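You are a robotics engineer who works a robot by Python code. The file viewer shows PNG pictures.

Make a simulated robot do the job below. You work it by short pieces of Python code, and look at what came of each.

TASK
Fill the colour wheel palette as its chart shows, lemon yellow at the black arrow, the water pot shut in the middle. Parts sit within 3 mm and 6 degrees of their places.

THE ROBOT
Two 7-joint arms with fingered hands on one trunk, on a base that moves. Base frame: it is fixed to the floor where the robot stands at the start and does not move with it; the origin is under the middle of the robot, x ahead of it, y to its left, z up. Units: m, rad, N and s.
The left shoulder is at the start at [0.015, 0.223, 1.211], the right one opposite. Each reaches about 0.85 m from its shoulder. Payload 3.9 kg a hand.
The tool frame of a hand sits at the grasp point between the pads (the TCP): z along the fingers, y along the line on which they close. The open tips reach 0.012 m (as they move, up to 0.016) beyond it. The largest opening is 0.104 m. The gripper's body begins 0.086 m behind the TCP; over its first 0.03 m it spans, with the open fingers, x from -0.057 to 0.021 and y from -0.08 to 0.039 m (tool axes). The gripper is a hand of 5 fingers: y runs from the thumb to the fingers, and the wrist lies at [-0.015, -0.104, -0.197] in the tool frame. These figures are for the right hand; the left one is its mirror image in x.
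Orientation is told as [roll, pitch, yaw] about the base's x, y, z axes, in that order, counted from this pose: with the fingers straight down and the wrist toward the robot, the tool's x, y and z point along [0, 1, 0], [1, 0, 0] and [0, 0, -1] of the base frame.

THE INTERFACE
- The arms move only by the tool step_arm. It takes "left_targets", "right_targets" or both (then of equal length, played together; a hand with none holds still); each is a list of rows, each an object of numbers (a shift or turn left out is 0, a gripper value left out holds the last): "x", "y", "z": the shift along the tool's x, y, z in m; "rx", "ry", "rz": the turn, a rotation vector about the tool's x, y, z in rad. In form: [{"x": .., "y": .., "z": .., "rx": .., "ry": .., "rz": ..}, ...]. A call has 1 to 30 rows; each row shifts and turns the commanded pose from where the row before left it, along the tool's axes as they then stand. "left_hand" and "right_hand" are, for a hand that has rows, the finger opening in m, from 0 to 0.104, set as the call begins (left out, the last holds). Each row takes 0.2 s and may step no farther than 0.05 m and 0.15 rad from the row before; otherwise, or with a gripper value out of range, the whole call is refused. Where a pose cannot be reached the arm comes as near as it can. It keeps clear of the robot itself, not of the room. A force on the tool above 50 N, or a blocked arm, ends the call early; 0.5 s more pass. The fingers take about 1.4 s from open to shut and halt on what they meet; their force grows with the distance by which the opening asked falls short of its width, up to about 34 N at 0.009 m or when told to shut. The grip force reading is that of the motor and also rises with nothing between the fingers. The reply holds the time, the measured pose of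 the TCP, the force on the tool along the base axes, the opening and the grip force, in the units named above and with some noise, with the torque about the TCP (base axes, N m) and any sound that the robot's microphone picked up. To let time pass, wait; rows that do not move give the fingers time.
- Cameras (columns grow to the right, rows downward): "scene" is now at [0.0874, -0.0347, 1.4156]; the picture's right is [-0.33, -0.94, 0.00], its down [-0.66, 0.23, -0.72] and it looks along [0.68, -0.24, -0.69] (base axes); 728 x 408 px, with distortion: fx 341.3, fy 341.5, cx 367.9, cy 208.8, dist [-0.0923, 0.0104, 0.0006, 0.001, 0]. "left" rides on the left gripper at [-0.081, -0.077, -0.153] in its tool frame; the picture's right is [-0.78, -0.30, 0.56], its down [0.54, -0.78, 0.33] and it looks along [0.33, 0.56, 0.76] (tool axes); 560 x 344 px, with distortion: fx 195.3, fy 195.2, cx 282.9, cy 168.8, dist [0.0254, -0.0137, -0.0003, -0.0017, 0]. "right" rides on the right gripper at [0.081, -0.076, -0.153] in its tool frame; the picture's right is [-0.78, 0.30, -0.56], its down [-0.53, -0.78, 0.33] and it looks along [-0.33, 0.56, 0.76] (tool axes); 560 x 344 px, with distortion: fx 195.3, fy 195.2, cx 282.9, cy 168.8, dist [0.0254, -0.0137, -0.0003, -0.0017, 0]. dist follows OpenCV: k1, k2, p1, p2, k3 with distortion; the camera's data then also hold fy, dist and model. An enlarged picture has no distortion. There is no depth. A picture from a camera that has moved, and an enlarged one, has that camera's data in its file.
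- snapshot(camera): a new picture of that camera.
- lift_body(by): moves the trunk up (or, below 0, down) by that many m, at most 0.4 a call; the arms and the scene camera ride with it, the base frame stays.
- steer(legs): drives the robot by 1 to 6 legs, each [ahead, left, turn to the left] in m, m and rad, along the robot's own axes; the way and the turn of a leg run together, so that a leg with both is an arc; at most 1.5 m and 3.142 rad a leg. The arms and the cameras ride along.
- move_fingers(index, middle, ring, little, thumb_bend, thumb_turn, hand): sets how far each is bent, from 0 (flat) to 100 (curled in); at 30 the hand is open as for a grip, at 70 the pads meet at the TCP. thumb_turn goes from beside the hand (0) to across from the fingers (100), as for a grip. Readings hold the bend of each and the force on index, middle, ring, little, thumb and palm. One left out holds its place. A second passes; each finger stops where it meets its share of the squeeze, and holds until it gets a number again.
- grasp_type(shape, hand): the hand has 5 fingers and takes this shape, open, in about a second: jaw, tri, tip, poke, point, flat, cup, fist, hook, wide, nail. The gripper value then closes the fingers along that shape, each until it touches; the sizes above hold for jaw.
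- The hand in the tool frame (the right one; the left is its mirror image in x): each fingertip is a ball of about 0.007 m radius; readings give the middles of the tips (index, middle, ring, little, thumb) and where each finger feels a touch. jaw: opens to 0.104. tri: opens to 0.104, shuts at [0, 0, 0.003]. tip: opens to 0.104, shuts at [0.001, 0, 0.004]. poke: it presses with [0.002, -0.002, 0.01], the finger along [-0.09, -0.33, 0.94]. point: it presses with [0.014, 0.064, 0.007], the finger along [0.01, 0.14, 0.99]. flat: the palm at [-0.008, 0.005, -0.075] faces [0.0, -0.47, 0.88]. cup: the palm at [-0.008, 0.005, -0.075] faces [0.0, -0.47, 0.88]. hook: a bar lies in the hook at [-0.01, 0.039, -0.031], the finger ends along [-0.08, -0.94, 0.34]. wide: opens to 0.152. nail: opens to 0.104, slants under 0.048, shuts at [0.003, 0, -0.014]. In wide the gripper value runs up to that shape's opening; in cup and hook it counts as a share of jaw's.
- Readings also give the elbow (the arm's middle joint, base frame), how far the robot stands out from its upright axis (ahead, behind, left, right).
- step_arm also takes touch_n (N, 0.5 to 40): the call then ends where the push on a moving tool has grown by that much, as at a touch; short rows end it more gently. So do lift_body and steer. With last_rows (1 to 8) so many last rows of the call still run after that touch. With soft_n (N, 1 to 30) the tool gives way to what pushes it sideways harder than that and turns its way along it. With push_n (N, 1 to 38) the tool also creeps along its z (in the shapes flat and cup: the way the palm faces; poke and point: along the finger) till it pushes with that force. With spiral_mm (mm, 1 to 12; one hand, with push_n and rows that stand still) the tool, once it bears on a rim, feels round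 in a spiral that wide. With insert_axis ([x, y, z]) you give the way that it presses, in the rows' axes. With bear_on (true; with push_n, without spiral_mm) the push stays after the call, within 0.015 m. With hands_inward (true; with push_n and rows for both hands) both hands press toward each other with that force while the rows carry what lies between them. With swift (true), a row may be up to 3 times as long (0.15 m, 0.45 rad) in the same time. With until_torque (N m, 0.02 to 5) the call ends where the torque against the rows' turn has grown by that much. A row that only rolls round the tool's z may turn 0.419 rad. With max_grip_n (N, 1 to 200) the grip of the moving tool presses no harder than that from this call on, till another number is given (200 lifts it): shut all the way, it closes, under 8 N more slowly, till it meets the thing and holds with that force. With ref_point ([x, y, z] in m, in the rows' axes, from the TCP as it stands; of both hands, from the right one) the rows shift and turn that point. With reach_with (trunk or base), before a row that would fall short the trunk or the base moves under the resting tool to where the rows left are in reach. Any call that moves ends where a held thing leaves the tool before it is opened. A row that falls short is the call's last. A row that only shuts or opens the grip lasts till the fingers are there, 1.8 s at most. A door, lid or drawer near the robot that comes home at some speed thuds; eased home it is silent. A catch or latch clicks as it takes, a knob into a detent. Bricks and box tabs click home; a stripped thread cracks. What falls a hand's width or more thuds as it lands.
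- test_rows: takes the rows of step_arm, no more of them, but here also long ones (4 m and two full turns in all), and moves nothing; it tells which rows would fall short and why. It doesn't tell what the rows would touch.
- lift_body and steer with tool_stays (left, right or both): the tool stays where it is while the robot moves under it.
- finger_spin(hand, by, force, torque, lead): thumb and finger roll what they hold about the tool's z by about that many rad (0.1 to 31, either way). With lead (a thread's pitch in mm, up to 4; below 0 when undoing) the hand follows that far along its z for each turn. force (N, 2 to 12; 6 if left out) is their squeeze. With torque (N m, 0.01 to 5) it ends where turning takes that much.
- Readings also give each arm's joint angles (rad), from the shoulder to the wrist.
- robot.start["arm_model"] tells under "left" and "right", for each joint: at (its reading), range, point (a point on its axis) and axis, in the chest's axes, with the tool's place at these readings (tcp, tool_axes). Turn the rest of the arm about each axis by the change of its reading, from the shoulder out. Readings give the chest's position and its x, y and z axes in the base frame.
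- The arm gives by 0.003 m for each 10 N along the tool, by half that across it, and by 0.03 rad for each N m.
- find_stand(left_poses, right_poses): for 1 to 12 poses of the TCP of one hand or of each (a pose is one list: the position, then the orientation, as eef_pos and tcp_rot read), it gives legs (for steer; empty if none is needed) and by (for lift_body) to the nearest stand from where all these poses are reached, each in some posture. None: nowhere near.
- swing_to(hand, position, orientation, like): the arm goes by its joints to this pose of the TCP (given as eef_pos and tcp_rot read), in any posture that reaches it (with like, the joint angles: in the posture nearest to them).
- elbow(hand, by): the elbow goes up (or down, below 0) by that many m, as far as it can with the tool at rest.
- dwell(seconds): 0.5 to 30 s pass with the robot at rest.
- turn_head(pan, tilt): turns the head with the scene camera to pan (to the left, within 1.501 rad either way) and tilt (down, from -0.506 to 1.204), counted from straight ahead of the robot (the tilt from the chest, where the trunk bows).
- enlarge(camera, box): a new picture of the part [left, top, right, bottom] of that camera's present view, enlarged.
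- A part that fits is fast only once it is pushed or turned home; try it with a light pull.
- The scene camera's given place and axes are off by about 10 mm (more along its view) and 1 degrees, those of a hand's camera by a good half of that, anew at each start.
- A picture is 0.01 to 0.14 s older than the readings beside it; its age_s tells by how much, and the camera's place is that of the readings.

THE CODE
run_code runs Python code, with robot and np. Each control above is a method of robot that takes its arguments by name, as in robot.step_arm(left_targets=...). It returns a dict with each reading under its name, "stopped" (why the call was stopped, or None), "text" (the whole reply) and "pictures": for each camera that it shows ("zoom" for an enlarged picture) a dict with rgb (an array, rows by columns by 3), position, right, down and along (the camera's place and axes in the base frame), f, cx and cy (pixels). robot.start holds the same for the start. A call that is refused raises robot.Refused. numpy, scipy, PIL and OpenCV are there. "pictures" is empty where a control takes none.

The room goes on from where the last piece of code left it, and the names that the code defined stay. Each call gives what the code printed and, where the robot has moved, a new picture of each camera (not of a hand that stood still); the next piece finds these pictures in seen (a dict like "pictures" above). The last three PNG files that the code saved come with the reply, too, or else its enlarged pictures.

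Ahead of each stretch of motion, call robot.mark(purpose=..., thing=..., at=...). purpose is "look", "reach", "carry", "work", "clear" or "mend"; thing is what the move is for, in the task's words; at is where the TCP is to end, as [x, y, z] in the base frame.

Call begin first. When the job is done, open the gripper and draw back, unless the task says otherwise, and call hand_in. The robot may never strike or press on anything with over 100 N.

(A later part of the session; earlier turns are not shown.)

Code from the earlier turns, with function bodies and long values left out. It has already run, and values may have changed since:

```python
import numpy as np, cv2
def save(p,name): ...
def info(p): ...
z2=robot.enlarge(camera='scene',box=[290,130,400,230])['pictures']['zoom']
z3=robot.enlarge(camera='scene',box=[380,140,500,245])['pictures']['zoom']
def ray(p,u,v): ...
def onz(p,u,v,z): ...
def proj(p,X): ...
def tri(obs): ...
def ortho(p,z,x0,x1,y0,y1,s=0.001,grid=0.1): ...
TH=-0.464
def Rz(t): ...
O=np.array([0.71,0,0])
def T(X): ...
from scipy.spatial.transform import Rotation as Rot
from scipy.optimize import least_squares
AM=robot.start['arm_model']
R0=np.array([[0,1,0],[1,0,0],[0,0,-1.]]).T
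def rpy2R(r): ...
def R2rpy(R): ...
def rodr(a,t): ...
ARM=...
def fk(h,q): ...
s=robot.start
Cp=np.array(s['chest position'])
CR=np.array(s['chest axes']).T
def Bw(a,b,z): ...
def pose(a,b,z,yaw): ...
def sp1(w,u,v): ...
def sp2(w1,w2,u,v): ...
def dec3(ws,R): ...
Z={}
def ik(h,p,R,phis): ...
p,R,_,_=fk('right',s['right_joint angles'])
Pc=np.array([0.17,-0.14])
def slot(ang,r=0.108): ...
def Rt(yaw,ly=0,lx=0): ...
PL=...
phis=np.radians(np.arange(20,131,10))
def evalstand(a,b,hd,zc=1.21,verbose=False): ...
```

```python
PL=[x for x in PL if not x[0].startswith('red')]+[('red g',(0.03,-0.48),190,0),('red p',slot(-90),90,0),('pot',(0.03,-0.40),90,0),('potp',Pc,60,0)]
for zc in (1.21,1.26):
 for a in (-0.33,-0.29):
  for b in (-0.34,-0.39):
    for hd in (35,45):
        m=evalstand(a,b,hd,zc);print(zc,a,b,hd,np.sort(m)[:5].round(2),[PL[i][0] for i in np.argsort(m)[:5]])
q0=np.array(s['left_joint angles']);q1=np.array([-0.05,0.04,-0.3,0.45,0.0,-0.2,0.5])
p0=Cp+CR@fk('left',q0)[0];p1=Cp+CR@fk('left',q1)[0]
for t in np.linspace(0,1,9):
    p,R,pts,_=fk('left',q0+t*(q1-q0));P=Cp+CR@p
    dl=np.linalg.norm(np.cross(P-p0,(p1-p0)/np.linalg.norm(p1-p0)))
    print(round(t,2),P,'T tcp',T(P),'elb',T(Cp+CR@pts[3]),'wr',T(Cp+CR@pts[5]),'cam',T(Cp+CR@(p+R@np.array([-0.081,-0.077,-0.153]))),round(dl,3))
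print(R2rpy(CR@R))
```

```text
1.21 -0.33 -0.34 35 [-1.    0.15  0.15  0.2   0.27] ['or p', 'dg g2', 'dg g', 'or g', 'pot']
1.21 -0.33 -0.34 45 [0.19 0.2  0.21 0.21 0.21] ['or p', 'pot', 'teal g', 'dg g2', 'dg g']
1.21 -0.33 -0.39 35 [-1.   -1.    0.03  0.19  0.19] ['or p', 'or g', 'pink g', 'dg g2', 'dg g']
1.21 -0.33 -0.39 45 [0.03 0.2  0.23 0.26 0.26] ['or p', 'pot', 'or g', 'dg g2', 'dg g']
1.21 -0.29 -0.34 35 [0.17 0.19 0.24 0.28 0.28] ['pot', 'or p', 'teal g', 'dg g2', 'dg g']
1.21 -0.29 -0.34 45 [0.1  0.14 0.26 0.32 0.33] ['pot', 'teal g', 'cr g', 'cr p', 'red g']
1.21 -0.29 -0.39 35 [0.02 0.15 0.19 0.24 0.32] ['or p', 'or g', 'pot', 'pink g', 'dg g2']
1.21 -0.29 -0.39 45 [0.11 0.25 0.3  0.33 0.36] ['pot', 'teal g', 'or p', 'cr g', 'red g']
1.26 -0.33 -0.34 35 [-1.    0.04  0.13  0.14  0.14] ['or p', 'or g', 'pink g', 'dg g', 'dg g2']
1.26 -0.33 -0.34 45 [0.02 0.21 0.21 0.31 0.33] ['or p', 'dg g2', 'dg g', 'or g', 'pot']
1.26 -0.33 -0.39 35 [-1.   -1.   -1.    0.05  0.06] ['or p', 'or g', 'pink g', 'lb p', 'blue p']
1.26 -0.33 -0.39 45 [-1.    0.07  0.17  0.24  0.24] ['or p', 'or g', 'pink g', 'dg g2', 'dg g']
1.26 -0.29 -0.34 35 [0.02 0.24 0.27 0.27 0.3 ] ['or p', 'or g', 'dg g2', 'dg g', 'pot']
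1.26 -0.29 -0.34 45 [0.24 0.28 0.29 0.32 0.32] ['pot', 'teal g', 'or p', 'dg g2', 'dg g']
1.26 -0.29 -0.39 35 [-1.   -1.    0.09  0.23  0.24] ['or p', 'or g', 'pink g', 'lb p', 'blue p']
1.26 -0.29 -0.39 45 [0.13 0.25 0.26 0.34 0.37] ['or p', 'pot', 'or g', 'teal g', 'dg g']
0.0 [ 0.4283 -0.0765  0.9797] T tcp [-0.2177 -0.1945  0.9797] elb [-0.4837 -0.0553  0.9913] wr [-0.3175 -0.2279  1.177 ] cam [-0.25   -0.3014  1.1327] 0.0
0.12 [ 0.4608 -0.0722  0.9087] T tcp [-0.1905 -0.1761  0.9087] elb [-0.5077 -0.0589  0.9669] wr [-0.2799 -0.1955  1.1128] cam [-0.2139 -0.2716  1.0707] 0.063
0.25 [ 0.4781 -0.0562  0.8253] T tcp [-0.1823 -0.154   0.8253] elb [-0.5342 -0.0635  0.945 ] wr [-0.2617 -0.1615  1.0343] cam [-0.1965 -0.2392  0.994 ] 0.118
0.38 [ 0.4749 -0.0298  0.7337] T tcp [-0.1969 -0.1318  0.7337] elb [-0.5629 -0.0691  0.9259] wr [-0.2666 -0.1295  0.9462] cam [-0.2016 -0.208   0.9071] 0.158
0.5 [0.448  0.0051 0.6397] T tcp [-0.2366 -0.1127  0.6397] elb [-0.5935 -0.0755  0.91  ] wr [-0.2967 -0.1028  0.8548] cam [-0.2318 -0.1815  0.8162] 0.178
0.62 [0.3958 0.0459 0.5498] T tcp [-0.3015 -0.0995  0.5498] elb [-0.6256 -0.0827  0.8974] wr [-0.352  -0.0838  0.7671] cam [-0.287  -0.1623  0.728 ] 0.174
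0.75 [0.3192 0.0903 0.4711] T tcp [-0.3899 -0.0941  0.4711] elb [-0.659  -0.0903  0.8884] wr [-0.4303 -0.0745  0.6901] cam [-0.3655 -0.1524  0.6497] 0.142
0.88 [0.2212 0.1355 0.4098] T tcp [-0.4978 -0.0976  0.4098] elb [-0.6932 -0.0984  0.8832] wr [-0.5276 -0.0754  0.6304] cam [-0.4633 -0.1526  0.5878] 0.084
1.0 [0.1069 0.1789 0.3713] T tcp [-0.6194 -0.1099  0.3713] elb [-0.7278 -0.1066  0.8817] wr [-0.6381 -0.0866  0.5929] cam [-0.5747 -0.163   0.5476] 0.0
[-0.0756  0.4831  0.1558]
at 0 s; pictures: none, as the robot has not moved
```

```python
q1=np.array([-0.3,0.05,-0.3,0.9,0.0,-0.3,0.5])
p,R,pts,_=fk('left',q1);P=Cp+CR@p;print(P,R2rpy(CR@R))
robot.mark(purpose='clear',thing='left arm, out of the way of the palette and the door',at=[float(x) for x in P])
try:
    r=robot.swing_to(hand='left',position=[float(x) for x in P],orientation=[float(x) for x in R2rpy(CR@R)],like=[float(x) for x in q1])
    print(r['text'])
except robot.Refused as e: print('refused',e)
```

```text
[0.0944 0.1278 0.4128] [-0.1916  0.412   0.1087]
time_s: 3.4
left_eef_pos: [0.0954, 0.1272, 0.414]
left_tcp_rot: [-0.192, 0.409, 0.109]
left_ft_force: [-0.5, 0.5, 0.8]
left_torque: [0.0, 0.01, 0.0]
left_grip_width: 0.1037
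left_gripper_force: 0.1
left_shape: jaw
left_bend: [30.0, 30.0, 30.0, 30.0, 30.0, 97.0]
left_finger forces: [0.1, 0.0, 0.0, 0.0, 0.0, 0.0]
left_fingertips: [[-0.0058, 0.0577, 0.0033], [0.0107, 0.0589, 0.0047], [0.0286, 0.0598, 0.0], [0.0428, 0.0577, -0.0194], [0.0002, -0.0588, 0.003]]
left_joint angles: [-0.297, 0.052, -0.304, 0.897, 0.005, -0.3, 0.499]
left_elbow: [-0.0675, 0.2342, 0.8903]
right_eef_pos: [0.3373, -0.3899, 1.1265]
right_tcp_rot: [0.002, -0.002, 0.001]
right_ft_force: [0.7, 0.2, -0.4]
right_torque: [0.02, -0.01, -0.02]
right_grip_width: 0.1036
right_gripper_force: 0.0
right_shape: jaw
right_bend: [30.0, 30.0, 30.0, 30.0, 30.0, 97.0]
right_finger forces: [0.0, 0.1, 0.1, 0.0, 0.0, 0.1]
right_fingertips: [[0.0065, 0.0579, 0.0028], [-0.0106, 0.0588, 0.0035], [-0.0279, 0.0593, 0.0005], [-0.0427, 0.0576, -0.0186], [-0.0002, -0.059, 0.0025]]
right_joint angles: [0.152, 1.304, 0.504, 2.255, 1.375, -1.7, 0.543]
right_elbow: [0.0418, -0.5425, 1.1378]
trunk travel left (down, up): [-0.325, 0.066]
robot x, y, heading: [-0.0003, 0.0002, 0.003]
stands out: [0.414, 0.353, 0.296, 0.618]
chest position: [-0.0269, -0.0018, 1.2113]
chest axes: [[0.9999, 0.0, -0.0157], [0.0, 1.0, 0.0016], [0.0157, -0.0016, 0.9999]]
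head pan, tilt: [-0.34, 0.75]
at 3 s; pictures: scene, left
```

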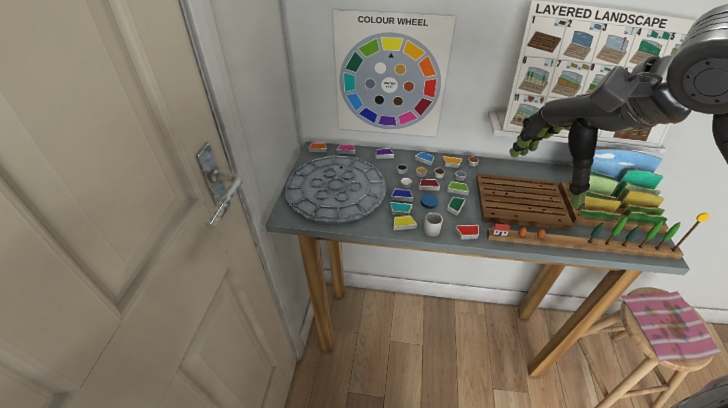

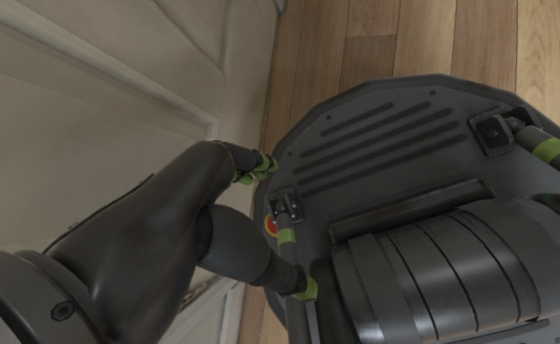

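```python
import pickle,os,glob
def mosaic(cam,box,zoom=6,fout=None):
    W,H=(728,408) if cam=='scene' else (560,344)
    tw,th=W/zoom,H/zoom
    nx=max(1,int(np.ceil((box[2]-box[0]-tw)/(tw*0.88)))+1);ny=max(1,int(np.ceil((box[3]-box[1]-th)/(th*0.88)))+1)
    xs=np.linspace(box[0],max(box[0],box[2]-tw),nx);ys=np.linspace(box[1],max(box[1],box[3]-th),ny)
    tiles=[]
    for y in ys:
        for x in xs:
            x=min(x,W-tw);y=min(y,H-th)
            tiles.append(robot.enlarge(camera=cam,box=[int(x),int(y),int(x+tw),int(y+th)])['pictures']['zoom'])
    f=fout or float(np.median([t['f'] for t in tiles]))
    ex=np.array([[(-t['cx'])/t['f'],(-t['cy'])/t['f'],(t['rgb'].shape[1]-1-t['cx'])/t['f'],(t['rgb'].shape[0]-1-t['cy'])/t['f']] for t in tiles])
    x0,y0=ex[:,:2].min(0);x1,y1=ex[:,2:].max(0);w,h=int((x1-x0)*f)+1,int((y1-y0)*f)+1
    cx,cy=-x0*f,-y0*f;acc=np.zeros((h,w,3),np.float32);wt=np.zeros((h,w),np.float32)
    for t in tiles:
        k=f/t['f'];M=np.array([[k,0,cx-k*t['cx']],[0,k,cy-k*t['cy']]]);hh,ww=t['rgb'].shape[:2]
        m=np.minimum.outer(np.minimum(np.arange(hh),np.arange(hh)[::-1]),np.minimum(np.arange(ww),np.arange(ww)[::-1])).astype(np.float32)
        m=np.clip(m-1,0,30)
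        mw=cv2.warpAffine(m,M,(w,h));acc+=cv2.warpAffine(t['rgb'],M,(w,h),flags=cv2.INTER_CUBIC,borderMode=cv2.BORDER_REPLICATE)*mw[...,None];wt+=mw
    out={k:np.mean([t[k] for t in tiles],0) for k in ('position','right','down','along')}
    out.update(f=f,cx=cx,cy=cy,rgb=np.clip(acc/np.maximum(wt,1e-6)[...,None],0,255).astype(np.uint8),cam=cam)
    return out
V={}
V['s0']=mosaic('scene',[255,125,500,250])
V['s0h']=mosaic('scene',[495,110,615,205])
V['r0']=mosaic('right',[125,20,345,290],zoom=4)
R0read=r
for k in V: save(V[k],k+'.png');print(k,info(V[k]))
```

```text
s0 {'position': array([ 0.0849, -0.0336,  1.4158]), 'right': array([-0.333 , -0.9429,  0.0037]), 'down': array([-0.654 ,  0.2281, -0.7213]), 'along': array([ 0.6793, -0.2426, -0.6926]), 'f': 2015.5, 'cx': np.float64(679.9156392921058), 'cy': np.float64(505.4149757001853), 'rgb': (753, 1475, 3), 'cam': 'scene'}
s0h {'position': array([ 0.0849, -0.0336,  1.4158]), 'right': array([-0.333 , -0.9429,  0.0037]), 'down': array([-0.654 ,  0.2281, -0.7213]), 'along': array([ 0.6793, -0.2426, -0.6926]), 'f': 1857.55, 'cx': np.float64(-700.2553988092045), 'cy': np.float64(575.290501404798), 'rgb': (562, 731, 3), 'cam': 'scene'}
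r0 {'position': array([ 0.2614, -0.3092,  1.2805]), 'right': array([ 0.2952, -0.7772,  0.5557]), 'down': array([-0.7767, -0.5339, -0.3342]), 'along': array([ 0.5565, -0.3329, -0.7613]), 'f': 784.0, 'cx': np.float64(628.9054382597568), 'cy': np.float64(592.215858470154), 'rgb': (1076, 878, 3), 'cam': 'right'}
at 3 s; pictures: s0.png, s0h.png, r0.png
```

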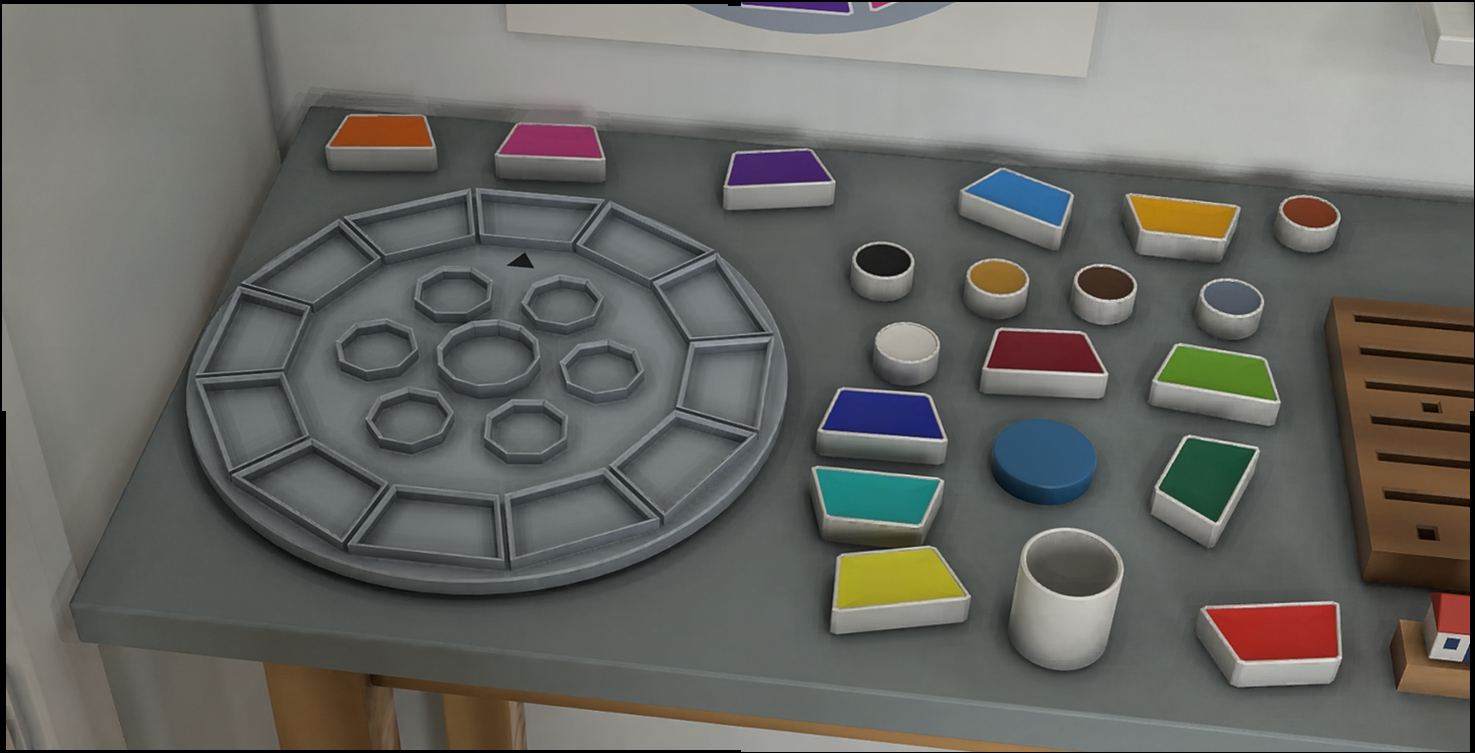

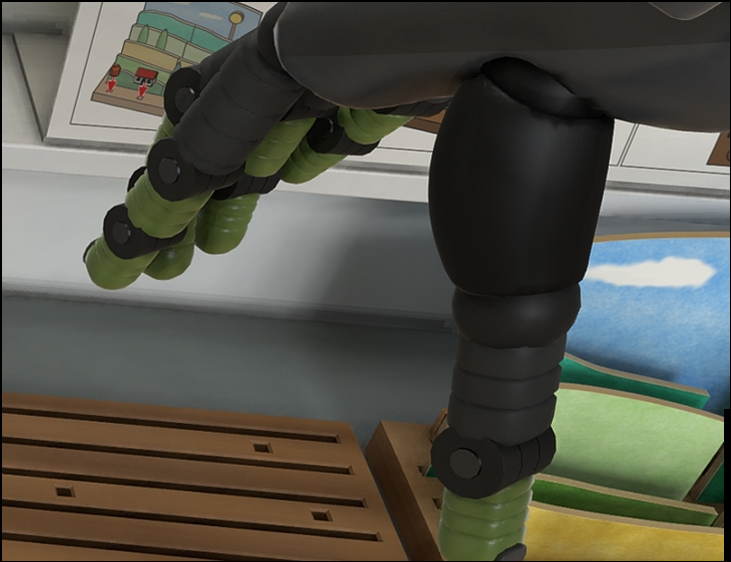

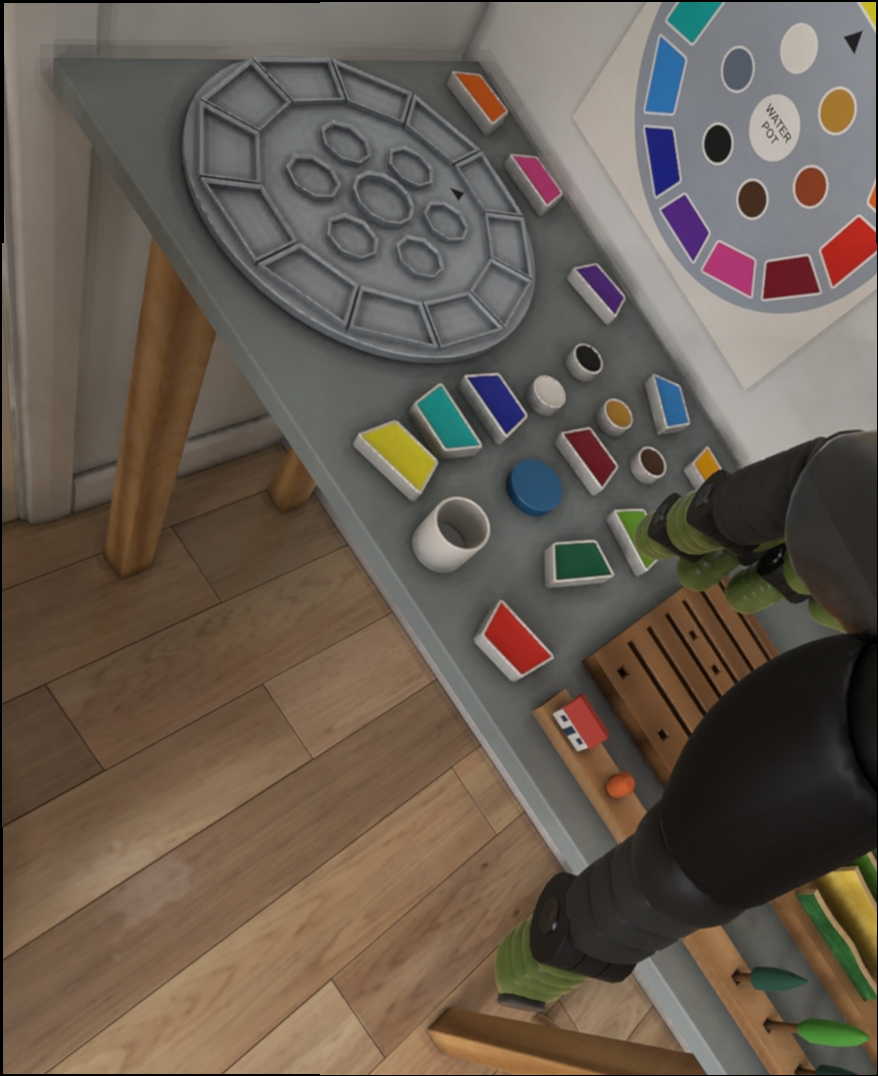

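```python
tgt=Bw(-0.30,-0.35,0);turn=np.radians(43)+TH-0.003
d=Rz(-0.003-turn/2)@tgt*(turn/2)/np.sin(turn/2)
print(d,turn)
robot.mark(purpose='reach',thing='stand at the colour wheel palette',at=[float(x) for x in tgt+Rz(turn)@np.array([0.338,-0.39,1.127])])
r=robot.steer(legs=[[float(d[0]),float(d[1]),float(turn)]])
print(r['stopped'],r['robot x, y, heading'],T(list(r['robot x, y, heading'][:2])+[0]))
r=robot.turn_head(pan=-0.68,tilt=0.97)
print(r['text'])
```

```text
[ 0.2572 -0.2187  0.    ] 0.2834915783575617
None [0.2851, -0.1797, 0.285] [-0.2996 -0.3509  0.    ]
time_s: 7.5
left_eef_pos: [0.3399, -0.0304, 0.4125]
left_tcp_rot: [-0.189, 0.41, 0.392]
left_ft_force: [0.6, 0.6, -0.7]
left_torque: [-0.01, 0.01, 0.0]
left_grip_width: 0.1037
left_gripper_force: 0.1
left_shape: jaw
left_bend: [30.0, 30.0, 30.0, 30.0, 30.0, 97.0]
left_finger forces: [0.0, 0.1, 0.0, 0.0, 0.0, 0.1]
left_fingertips: [[-0.0058, 0.0577, 0.0033], [0.0107, 0.0589, 0.0047], [0.0286, 0.0598, 0.0], [0.0428, 0.0577, -0.0194], [0.0002, -0.0588, 0.003]]
left_joint angles: [-0.297, 0.052, -0.304, 0.897, 0.005, -0.3, 0.499]
left_elbow: [0.1539, 0.0278, 0.8948]
right_eef_pos: [0.7178, -0.46, 1.1276]
right_tcp_rot: [0.002, -0.002, 0.284]
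right_ft_force: [-0.1, 1.2, 0.1]
right_torque: [0.02, -0.01, 0.04]
right_grip_width: 0.1036
right_gripper_force: 0.1
right_shape: jaw
right_bend: [30.0, 30.0, 30.0, 30.0, 30.0, 97.0]
right_finger forces: [0.1, 0.1, 0.1, 0.1, 0.0, 0.0]
right_fingertips: [[0.0065, 0.0579, 0.0028], [-0.0106, 0.0588, 0.0035], [-0.0279, 0.0593, 0.0005], [-0.0427, 0.0576, -0.0186], [-0.0002, -0.059, 0.0025]]
right_joint angles: [0.152, 1.304, 0.504, 2.255, 1.375, -1.7, 0.543]
right_elbow: [0.4751, -0.6877, 1.1357]
trunk travel left (down, up): [-0.325, 0.066]
robot x, y, heading: [0.2851, -0.1796, 0.285]
stands out: [0.414, 0.353, 0.296, 0.618]
chest position: [0.2592, -0.1905, 1.2113]
chest axes: [[0.9599, 0.2801, -0.0157], [-0.2801, 0.96, 0.0016], [0.0155, 0.0028, 0.9999]]
head pan, tilt: [-0.679, 0.97]
at 8 s; pictures: scene, right, left
```

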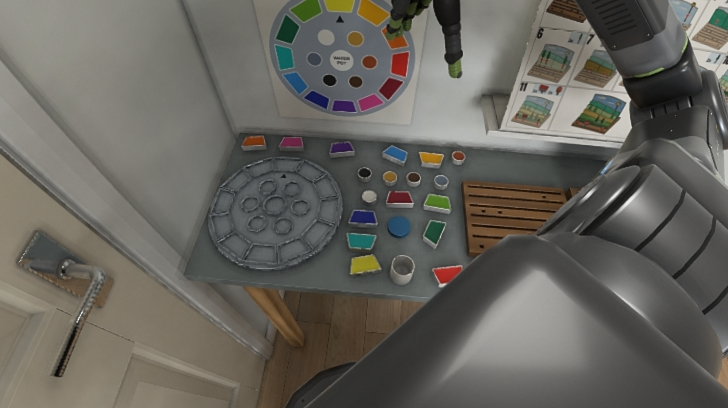

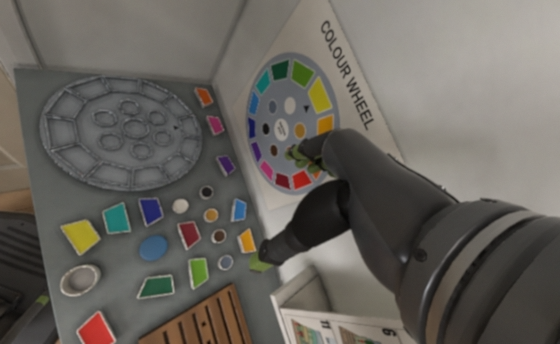

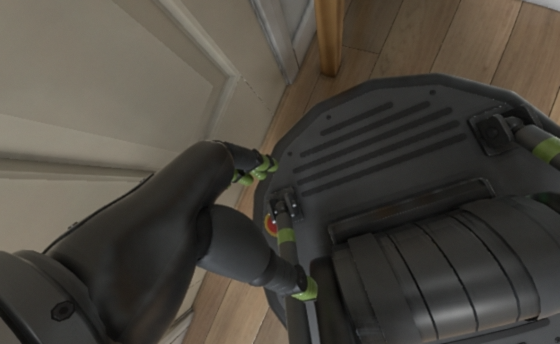

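```python
R1read=r
V['s1']=mosaic('scene',[175,115,480,305])
V['s1h']=mosaic('scene',[250,0,480,130],zoom=4)
V['r1']=mosaic('right',[5,55,300,344],zoom=4)
for k in ('s1','s1h','r1'): save(V[k],k+'.png');print(k,info(V[k]))
```

```text
s1 {'position': array([ 0.3542, -0.2143,  1.3969]), 'right': array([-0.3854, -0.9227,  0.0086]), 'down': array([-0.7701,  0.3165, -0.5539]), 'along': array([ 0.5084, -0.2201, -0.8325]), 'f': 2005.6, 'cx': np.float64(1180.3872730094674), 'cy': np.float64(574.8369807025713), 'rgb': (1164, 1850, 3), 'cam': 'scene'}
s1h {'position': array([ 0.3542, -0.2143,  1.3969]), 'right': array([-0.3854, -0.9227,  0.0086]), 'down': array([-0.7701,  0.3165, -0.5539]), 'along': array([ 0.5084, -0.2201, -0.8325]), 'f': 1267.65, 'cx': np.float64(476.15507043380825), 'cy': np.float64(815.2367336321435), 'rgb': (521, 925, 3), 'cam': 'scene'}
r1 {'position': array([ 0.6208, -0.4048,  1.281 ]), 'right': array([ 0.5017, -0.6623,  0.5565]), 'down': array([-0.595 , -0.7312, -0.3338]), 'along': array([ 0.6279, -0.1637, -0.7609]), 'f': 782.35, 'cx': np.float64(1170.5423680046035), 'cy': np.float64(464.072491372445), 'rgb': (1204, 1241, 3), 'cam': 'right'}
at 8 s; pictures: s1.png, s1h.png, r1.png
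```

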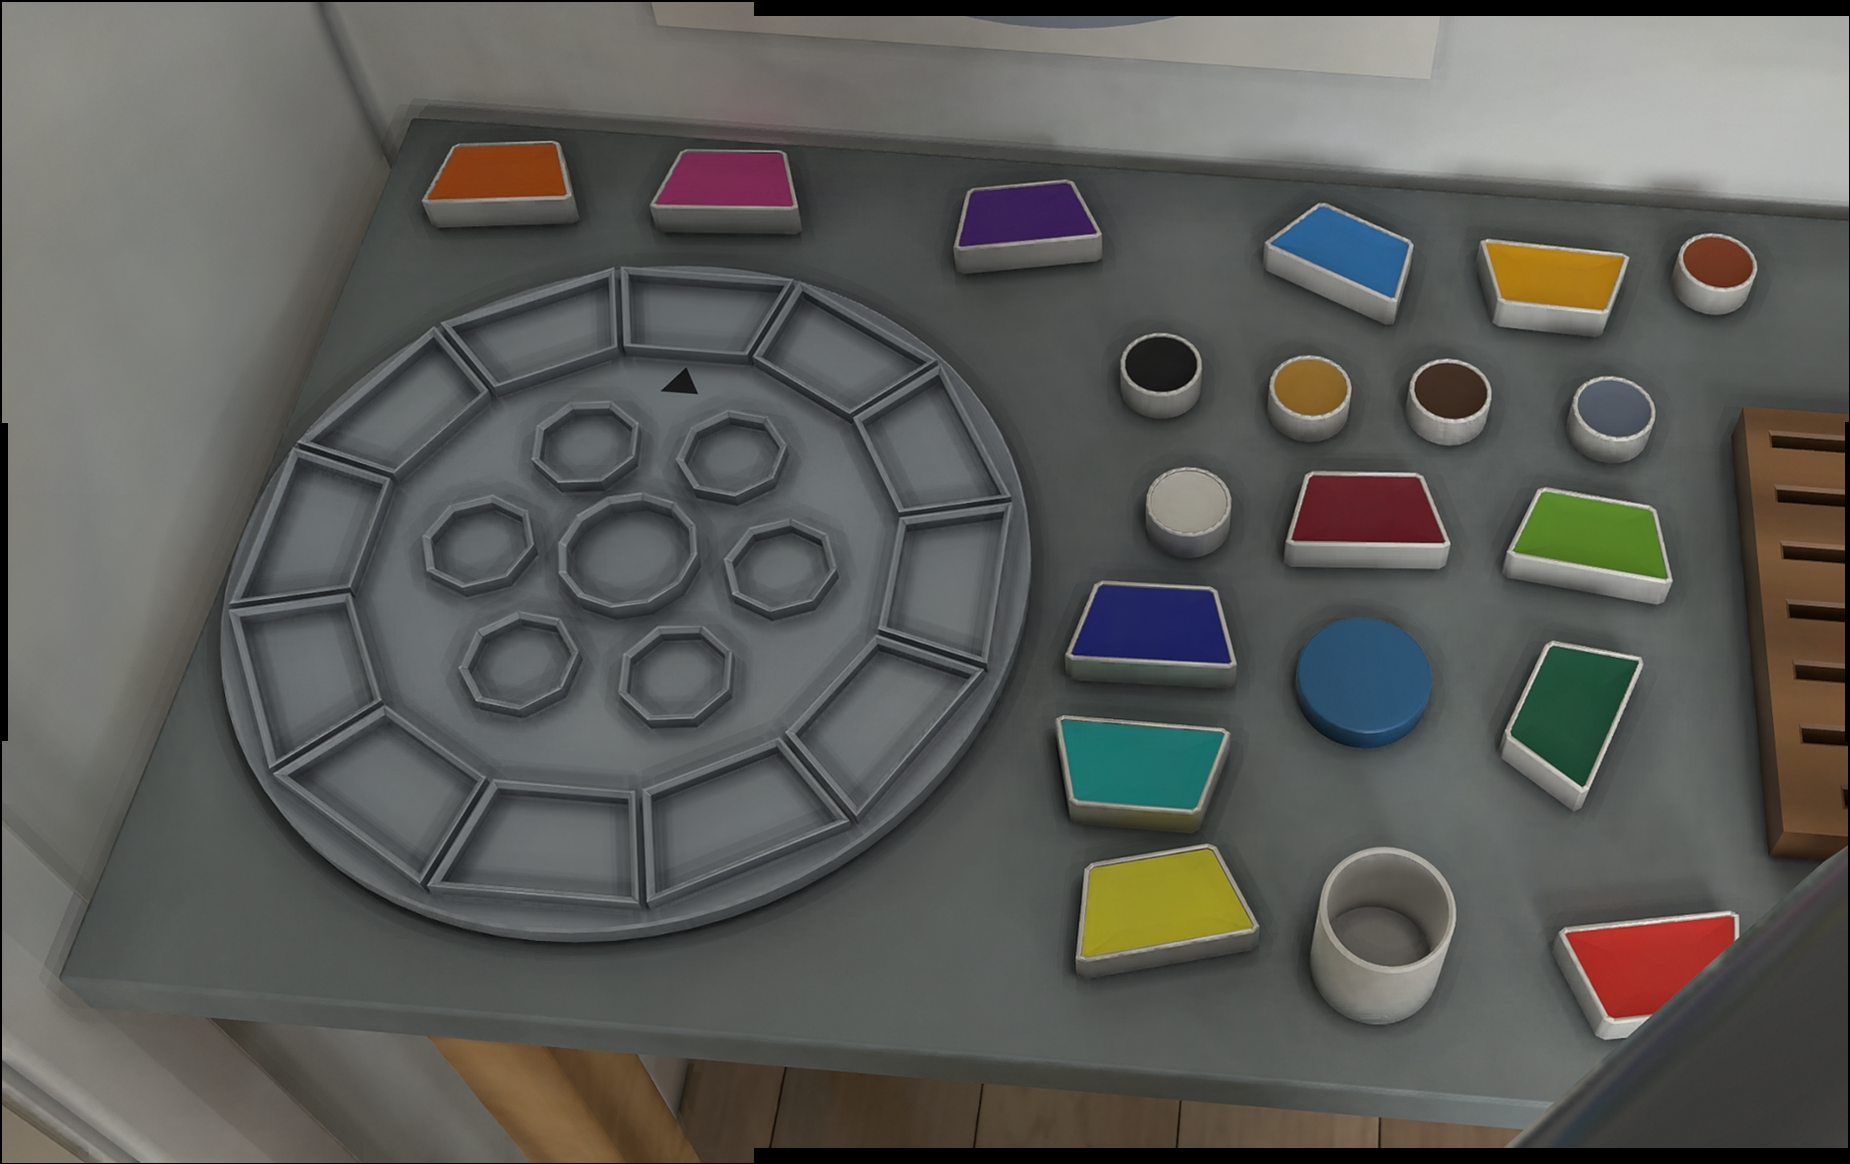

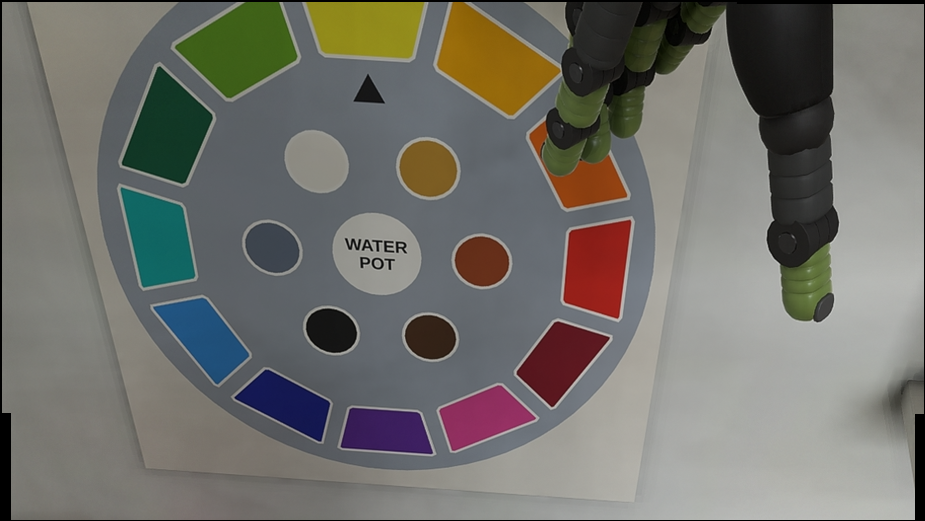

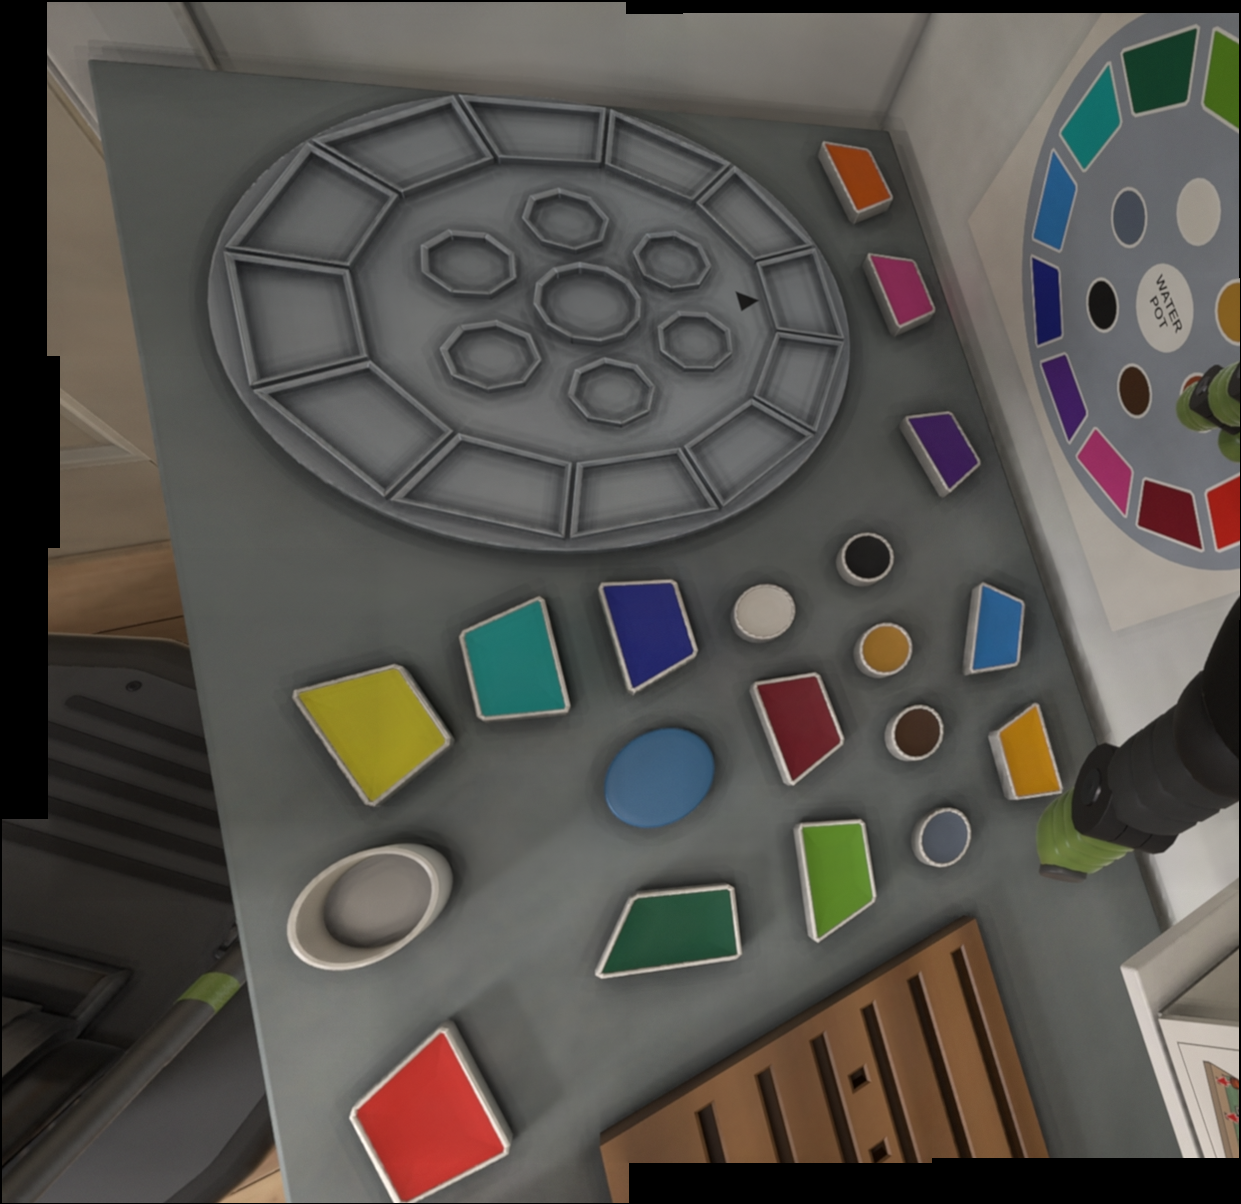

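```python
seeds=dict(
s0=dict(orange=(381,130),pink=(551,140),purple=(779,167),lblue=(1018,198),amber=(1182,214),sienna=(1307,212),black=(883,260),ochre=(997,275),umber=(1104,281),grey=(1230,296),crim=(1043,350),lgreen=(1217,371),blue=(881,411),teal=(877,492),yellow=(893,577),dgreen=(1206,474),red=(1276,629),arrow=(521,262)),
s1=dict(orange=(500,171),pink=(729,179),purple=(1026,213),lblue=(1342,248),amber=(1553,276),sienna=(1716,262),black=(1161,363),ochre=(1310,385),umber=(1450,390),grey=(1612,406),crim=(1367,507),lgreen=(1593,533),blue=(1153,623),teal=(1141,764),yellow=(1160,901),dgreen=(1575,712),arrow=(681,383)),
r0=dict(orange=(479,97),pink=(535,180),purple=(600,288),lblue=(670,402),black=(588,358),ochre=(618,414),umber=(652,461),crim=(590,455),blue=(496,402),teal=(448,419),yellow=(398,453),dgreen=(579,560),red=(517,639),arrow=(457,193)),
r1=dict(orange=(858,177),pink=(902,289),purple=(945,448),lblue=(997,630),amber=(1028,757),black=(868,556),ochre=(885,649),umber=(915,732),grey=(943,837),crim=(799,724),lgreen=(838,874),blue=(647,628),teal=(516,662),yellow=(373,730),dgreen=(676,930),arrow=(746,300)))
from scipy import ndimage as ndi
def blob(p,uv,name='',rad=140):
    im=p['rgb'].astype(float);u,v=int(uv[0]),int(uv[1]);x0,y0=max(0,u-rad),max(0,v-rad)
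    sub=cv2.GaussianBlur(im[y0:v+rad,x0:u+rad],(0,0),0.7);c=np.median(im[v-2:v+3,u-2:u+3].reshape(-1,3),0)
    ref=np.array([95,97,100.]) if name=='arrow' else np.array([165,162,155.])
    d=ref-c;t=((sub-c)@d)/(d@d);off=np.linalg.norm(sub-c-t[...,None]*d,axis=2)
    m=(t<0.42)&(t>-0.5)&(off<32)
    if name=='grey': m=(t<0.3)&(t>-0.3)&(off<14)
    m=ndi.binary_opening(m,iterations=1 if name=='arrow' else 2);lab,n=ndi.label(m);m=ndi.binary_fill_holes(lab==lab[v-y0,u-x0])
    yy,xx=np.nonzero(m);return xx+x0,yy+y0
def planar_centroid(p,xx,yy,z=0.81):
    d=p['along'][None]+((xx-p['cx'])/p['f'])[:,None]*p['right']+((yy-p['cy'])/p['f'])[:,None]*p['down']
    k=(z-p['position'][2])/d[:,2];P=p['position']+d*k[:,None];w=np.abs(k)**3
    C=(P*w[:,None]).sum(0)/w.sum();area=w.sum()/abs(z-p['position'][2])/p['f']**2
    return proj(p,C)[0],area,P,w
OBS={};BL={}
for k in seeds:
    for n,uv in seeds[k].items():
        xx,yy=blob(V[k],uv,n);BL[k,n]=(xx,yy);c,area,_,_=planar_centroid(V[k],xx,yy);OBS[k,n]=(c,0.6)
    print(k,{n:(tuple((OBS[k,n][0]-seeds[k][n]).round(0)),int(planar_centroid(V[k],*BL[k,n])[1]*1e6)) for n in seeds[k]})
for n,d in dict(cFL=dict(s0=(70,602),s1=(60,979),r0=(54,58),r1=(90,59)),cBL=dict(s0=(311,106),s1=(414,119),r0=(478,62),r1=(889,130)),chBL=dict(s0=(506,30),s1=(658,25),r0=(574,117),r1=(968,220)),chBR=dict(s0=(1087,77),s1=(1431,79),r0=(745,388),r1=(1113,632))).items():
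    for k,uv in d.items(): OBS[k,n]=(np.array(uv,float),1.5)
```

```text
s0 {'orange': ((np.float64(2.0), np.float64(2.0)), 1398), 'pink': ((np.float64(1.0), np.float64(1.0)), 1377), 'purple': ((np.float64(-3.0), np.float64(1.0)), 1334), 'lblue': ((np.float64(5.0), np.float64(-2.0)), 1334), 'amber': ((np.float64(1.0), np.float64(2.0)), 1313), 'sienna': ((np.float64(3.0), np.float64(0.0)), 549), 'black': ((np.float64(-0.0), np.float64(-0.0)), 556), 'ochre': ((np.float64(1.0), np.float64(2.0)), 555), 'umber': ((np.float64(1.0), np.float64(1.0)), 549), 'grey': ((np.float64(2.0), np.float64(1.0)), 544), 'crim': ((np.float64(-0.0), np.float64(2.0)), 1324), 'lgreen': ((np.float64(1.0), np.float64(1.0)), 1322), 'blue': ((np.float64(2.0), np.float64(3.0)), 1339), 'teal': ((np.float64(-2.0), np.float64(3.0)), 1353), 'yellow': ((np.float64(1.0), np.float64(1.0)), 1353), 'dgreen': ((np.float64(0.0), np.float64(0.0)), 1350), 'red': ((np.float64(3.0), np.float64(2.0)), 1332), 'arrow': ((np.float64(1.0), np.float64(-1.0)), 77)}
s1 {'orange': ((np.float64(1.0), np.float64(1.0)), 1415), 'pink': ((np.float64(-1.0), np.float64(1.0)), 1420), 'purple': ((np.float64(-2.0), np.float64(1.0)), 1408), 'lblue': ((np.float64(5.0), np.float64(0.0)), 1371), 'amber': ((np.float64(1.0), np.float64(-1.0)), 1344), 'sienna': ((np.float64(2.0), np.float64(-0.0)), 565), 'black': ((np.float64(-0.0), np.float64(0.0)), 577), 'ochre': ((np.float64(0.0), np.float64(2.0)), 578), 'umber': ((np.float64(0.0), np.float64(0.0)), 568), 'grey': ((np.float64(2.0), np.float64(2.0)), 562), 'crim': ((np.float64(-1.0), np.float64(3.0)), 1368), 'lgreen': ((np.float64(-0.0), np.float64(1.0)), 1359), 'blue': ((np.float64(-0.0), np.float64(1.0)), 1399), 'teal': ((np.float64(-2.0), np.float64(-1.0)), 1392), 'yellow': ((np.float64(-1.0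), np.float64(1.0)), 1377), 'dgreen': ((np.float64(-2.0), np.float64(-5.0)), 1370), 'arrow': ((np.float64(0.0), np.float64(0.0)), 82)}
r0 {'orange': ((np.float64(3.0), np.float64(-2.0)), 1213), 'pink': ((np.float64(4.0), np.float64(-3.0)), 1213), 'purple': ((np.float64(2.0), np.float64(-2.0)), 1145), 'lblue': ((np.float64(1.0), np.float64(0.0)), 1155), 'black': ((np.float64(-0.0), np.float64(-0.0)), 470), 'ochre': ((np.float64(0.0), np.float64(-1.0)), 484), 'umber': ((np.float64(-0.0), np.float64(1.0)), 463), 'crim': ((np.float64(2.0), np.float64(-1.0)), 1163), 'blue': ((np.float64(2.0), np.float64(-2.0)), 1180), 'teal': ((np.float64(-2.0), np.float64(1.0)), 1198), 'yellow': ((np.float64(4.0), np.float64(-0.0)), 1206), 'dgreen': ((np.float64(1.0), np.float64(1.0)), 1180), 'red': ((np.float64(-2.0), np.float64(2.0)), 1206), 'arrow': ((np.float64(1.0), np.float64(1.0)), 46)}
r1 {'orange': ((np.float64(1.0), np.float64(-2.0)), 1310), 'pink': ((np.float64(1.0), np.float64(-2.0)), 1359), 'purple': ((np.float64(0.0), np.float64(-2.0)), 1285), 'lblue': ((np.float64(0.0), np.float64(-1.0)), 1258), 'amber': ((np.float64(1.0), np.float64(-2.0)), 1229), 'black': ((np.float64(-1.0), np.float64(1.0)), 518), 'ochre': ((np.float64(1.0), np.float64(-0.0)), 524), 'umber': ((np.float64(2.0), np.float64(0.0)), 514), 'grey': ((np.float64(1.0), np.float64(-0.0)), 508), 'crim': ((np.float64(1.0), np.float64(-3.0)), 1257), 'lgreen': ((np.float64(-1.0), np.float64(-2.0)), 1249), 'blue': ((np.float64(2.0), np.float64(-1.0)), 1287), 'teal': ((np.float64(-1.0), np.float64(1.0)), 1300), 'yellow': ((np.float64(3.0), np.float64(-3.0)), 1298), 'dgreen': ((np.float64(1.0), np.float64(0.0)), 1264), 'arrow': ((np.float64(-1.0), np.float64(1.0)), 64)}
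at 8 s; pictures: none, as the robot has not moved
```

```python
V['s0']['cam']='scene'
def corr(p,off,ex=None):
    Rc=np.stack([p['right'],p['down'],p['along']],1);u_,_,vt=np.linalg.svd(Rc);Rc=u_@vt
    pos=p['position']+Rc@off[3:];Rn=Rc@Rot.from_rotvec(off[:3]).as_matrix()
    if ex is not None: pos=pos+ex[3:];Rn=Rot.from_rotvec(ex[:3]).as_matrix()@Rn
    q=dict(p);q.update(position=pos,right=Rn[:,0],down=Rn[:,1],along=Rn[:,2]);return q
TRAP=['yellow','amber','orange','red','crim','pink','purple','blue','lblue','teal','dgreen','lgreen'];RND=['white','ochre','sienna','umber','black','grey']
def tipw(rd,i): return np.array(rd['right_eef_pos'])+rpy2R(rd['right_tcp_rot'])@np.array(rd['right_fingertips'][i])
KN=[('s1h','s1',tipw(R1read,4),(806,296),4),('s1h','s1',tipw(R1read,0),(561,157),4),('s0h','s0',tipw(R0read,0),(113,262),6)]
def BA(views,usek=True,verbose=True):
    names=sorted({n for k,n in OBS if k in views and sum((kk,n) in OBS for kk in views)>=2})
    X0=np.array([tri([(V[k],*OBS[k,n][0]) for k in views if (k,n) in OBS])[0] for n in names])
    nv=len(views)
    def unpack(x): return x[:6],x[6:12],x[12:12+6*nv].reshape(nv,6),x[12+6*nv:].reshape(-1,3)
    idx={k:[i for i,n in enumerate(names) if (k,n) in OBS] for k in views}
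    uv={k:np.array([OBS[k,names[i]][0] for i in idx[k]]) for k in views};sg={k:np.array([OBS[k,names[i]][1] for i in idx[k]]) for k in views}
    it=[i for i,n in enumerate(names) if n in TRAP];ir=[i for i,n in enumerate(names) if n in RND]
    def res(x,parts=False):
        os_,or_,ex,X=unpack(x);out=[];pr={}
        for j,k in enumerate(views):
            c=corr(V[k],os_ if V[k]['cam']=='scene' else or_,ex[j]);e=(proj(c,X[idx[k]])-uv[k]);pr[k]=e;out.append((e/sg[k][:,None]).ravel())
        if usek:
            for k,kk,Xk,q,sk in KN:
                c=corr(V[k],os_,ex[views.index(kk)]);e=proj(c,Xk)[0]-q;pr[k,tuple(q)]=e;out.append(e/sk)
        out+= [os_/np.array([.012,.012,.012,.007,.007,.012]),or_/np.array([.008,.008,.008,.005,.005,.007]),(ex/np.array([.001,.001,.001,.0005,.0005,.0005])).ravel(),(X[it,2]-X[it,2].mean())/0.0002,(X[ir,2]-X[ir,2].mean())/0.0002]
        return pr if parts else np.concatenate(out)
    sol=least_squares(res,np.r_[np.zeros(12+6*nv),X0.ravel()],x_scale=0.001,loss='soft_l1',f_scale=2)
    os_,or_,ex,X=unpack(sol.x);cov=np.linalg.inv(sol.jac.T@sol.jac);sd=np.sqrt(np.diag(cov))
    if verbose:
        print('cost',sol.cost,'\nscene',os_,sd[:6],'\nright',or_,sd[6:12]);print(ex)
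        print({k:np.round(np.sqrt((e**2).mean()),2) if e.ndim>1 else e.round(1) for k,e in res(sol.x,True).items()})
        for n,x,s_ in zip(names,X,unpack(sd)[3]): print(n,T(x),s_)
    return os_,or_,dict(zip(views,ex)),dict(zip(names,X))
OS,OR,EX,PT=BA(['s0','s1','r0','r1'],False)
OS,OR,EX,PT=BA(['s0','s1','r0','r1'],True)
```

```text
cost 10.760792577453074 
scene [-0.0051  0.0168  0.0098 -0.0005  0.0027  0.0136] [0.0017 0.0024 0.0022 0.0033 0.0035 0.0043] 
right [-0.0071  0.0071 -0.0003  0.0019 -0.0004 -0.006 ] [0.0023 0.0024 0.0023 0.0041 0.0028 0.004 ]
[[-0.0002  0.0002 -0.     -0.     -0.0001 -0.0002]
 [ 0.0002 -0.0002 -0.0001  0.0001  0.      0.0001]
 [-0.0004 -0.0001  0.0006 -0.0001 -0.0001  0.0002]
 [ 0.0002  0.0002 -0.0007  0.      0.0001 -0.0002]]
{'s0': np.float64(0.27), 's1': np.float64(0.28), 'r0': np.float64(0.5), 'r1': np.float64(0.32)}
amber [ 0.3044 -0.4755  0.8126] [0.0035 0.004  0.0037]
arrow [ 0.2328 -0.1553  0.8104] [0.0032 0.0034 0.0037]
black [ 0.2516 -0.3287  0.8125] [0.0033 0.0037 0.0037]
blue [ 0.1388 -0.3324  0.8126] [0.0032 0.0035 0.0037]
cBL [ 0.3735 -0.0162  0.7968] [0.0039 0.0035 0.004 ]
cFL [ 0.0003 -0.0055  0.7979] [0.0029 0.0031 0.0037]
chBL [ 0.3793 -0.1255  0.8478] [0.0039 0.0036 0.0041]
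chBR [ 0.3696 -0.4255  0.8482] [0.0039 0.0042 0.0042]
crim [ 0.1905 -0.404   0.8126] [0.0033 0.0037 0.0037]
dgreen [ 0.1156 -0.4719  0.8126] [0.0033 0.0037 0.0037]
grey [ 0.2416 -0.4941  0.8125] [0.0034 0.004  0.0037]
lblue [ 0.3129 -0.3967  0.8126] [0.0034 0.0039 0.0037]
lgreen [ 0.1852 -0.4828  0.8126] [0.0033 0.0039 0.0037]
ochre [ 0.2443 -0.3837  0.8125] [0.0033 0.0037 0.0037]
orange [ 0.3308 -0.0663  0.8126] [0.0034 0.0035 0.0037]
pink [ 0.3327 -0.155   0.8126] [0.0034 0.0036 0.0037]
purple [ 0.3223 -0.2718  0.8126] [0.0034 0.0037 0.0037]
red [ 0.0268 -0.4933  0.8126] [0.0032 0.0037 0.0037]
sienna [ 0.3156 -0.5387  0.8125] [0.0035 0.0042 0.0038]
teal [ 0.0864 -0.3309  0.8126] [0.0031 0.0035 0.0037]
umber [ 0.2461 -0.4348  0.8125] [0.0034 0.0038 0.0037]
yellow [ 0.0385 -0.3402  0.8126] [0.0031 0.0034 0.0037]
cost 12.213329795900034 
scene [-0.0046  0.0174  0.0103  0.0006  0.0041  0.0116] [0.0017 0.0022 0.002  0.0017 0.0015 0.0026] 
right [-0.0077  0.0077  0.0001  0.0017  0.0012 -0.0081] [0.002  0.0023 0.0022 0.0017 0.0012 0.0027]
[[-0.0002  0.0001  0.0001 -0.0001  0.     -0.0001]
 [ 0.0002 -0.     -0.0003  0.0001 -0.      0.0001]
 [-0.0004 -0.0001  0.0005 -0.0001 -0.0002  0.0002]
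 [ 0.0003  0.0002 -0.0006  0.0001  0.0002 -0.0002]]
{'s0': np.float64(0.26), 's1': np.float64(0.28), 'r0': np.float64(0.5), 'r1': np.float64(0.33), ('s1h', (806, 296)): array([-0.7,  0.1]), ('s1h', (561, 157)): array([-1.3, -2.6]), ('s0h', (113, 262)): array([4. , 6.8])}
amber [ 0.3029 -0.4774  0.8132] [0.0024 0.002  0.002 ]
arrow [ 0.2315 -0.1569  0.811 ] [0.0023 0.0017 0.0021]
black [ 0.2502 -0.3305  0.8131] [0.0023 0.0018 0.002 ]
blue [ 0.1373 -0.3341  0.8132] [0.0021 0.0017 0.002 ]
cBL [ 0.3724 -0.0178  0.7974] [0.0032 0.0018 0.0026]
cFL [-0.0011 -0.0068  0.7984] [0.0022 0.0018 0.0022]
chBL [ 0.378  -0.1272  0.8484] [0.0031 0.0018 0.0025]
chBR [ 0.3682 -0.4275  0.8488] [0.003  0.0022 0.0027]
crim [ 0.1889 -0.4058  0.8132] [0.0022 0.0018 0.002 ]
dgreen [ 0.1139 -0.4737  0.8132] [0.0022 0.0019 0.002 ]
grey [ 0.24   -0.496   0.8131] [0.0023 0.0019 0.002 ]
lblue [ 0.3115 -0.3986  0.8132] [0.0024 0.0019 0.002 ]
lgreen [ 0.1836 -0.4847  0.8132] [0.0022 0.0019 0.002 ]
ochre [ 0.2429 -0.3855  0.8131] [0.0023 0.0018 0.002 ]
orange [ 0.3297 -0.0679  0.8132] [0.0025 0.0017 0.002 ]
pink [ 0.3315 -0.1567  0.8132] [0.0024 0.0017 0.002 ]
purple [ 0.321  -0.2735  0.8132] [0.0024 0.0017 0.002 ]
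red [ 0.025  -0.495   0.8132] [0.0021 0.0019 0.002 ]
sienna [ 0.3141 -0.5407  0.8131] [0.0024 0.0021 0.002 ]
teal [ 0.0848 -0.3325  0.8132] [0.0021 0.0017 0.002 ]
umber [ 0.2446 -0.4366  0.8131] [0.0023 0.0019 0.002 ]
yellow [ 0.0369 -0.3418  0.8131] [0.002  0.0018 0.002 ]
at 8 s; pictures: none, as the robot has not moved
```

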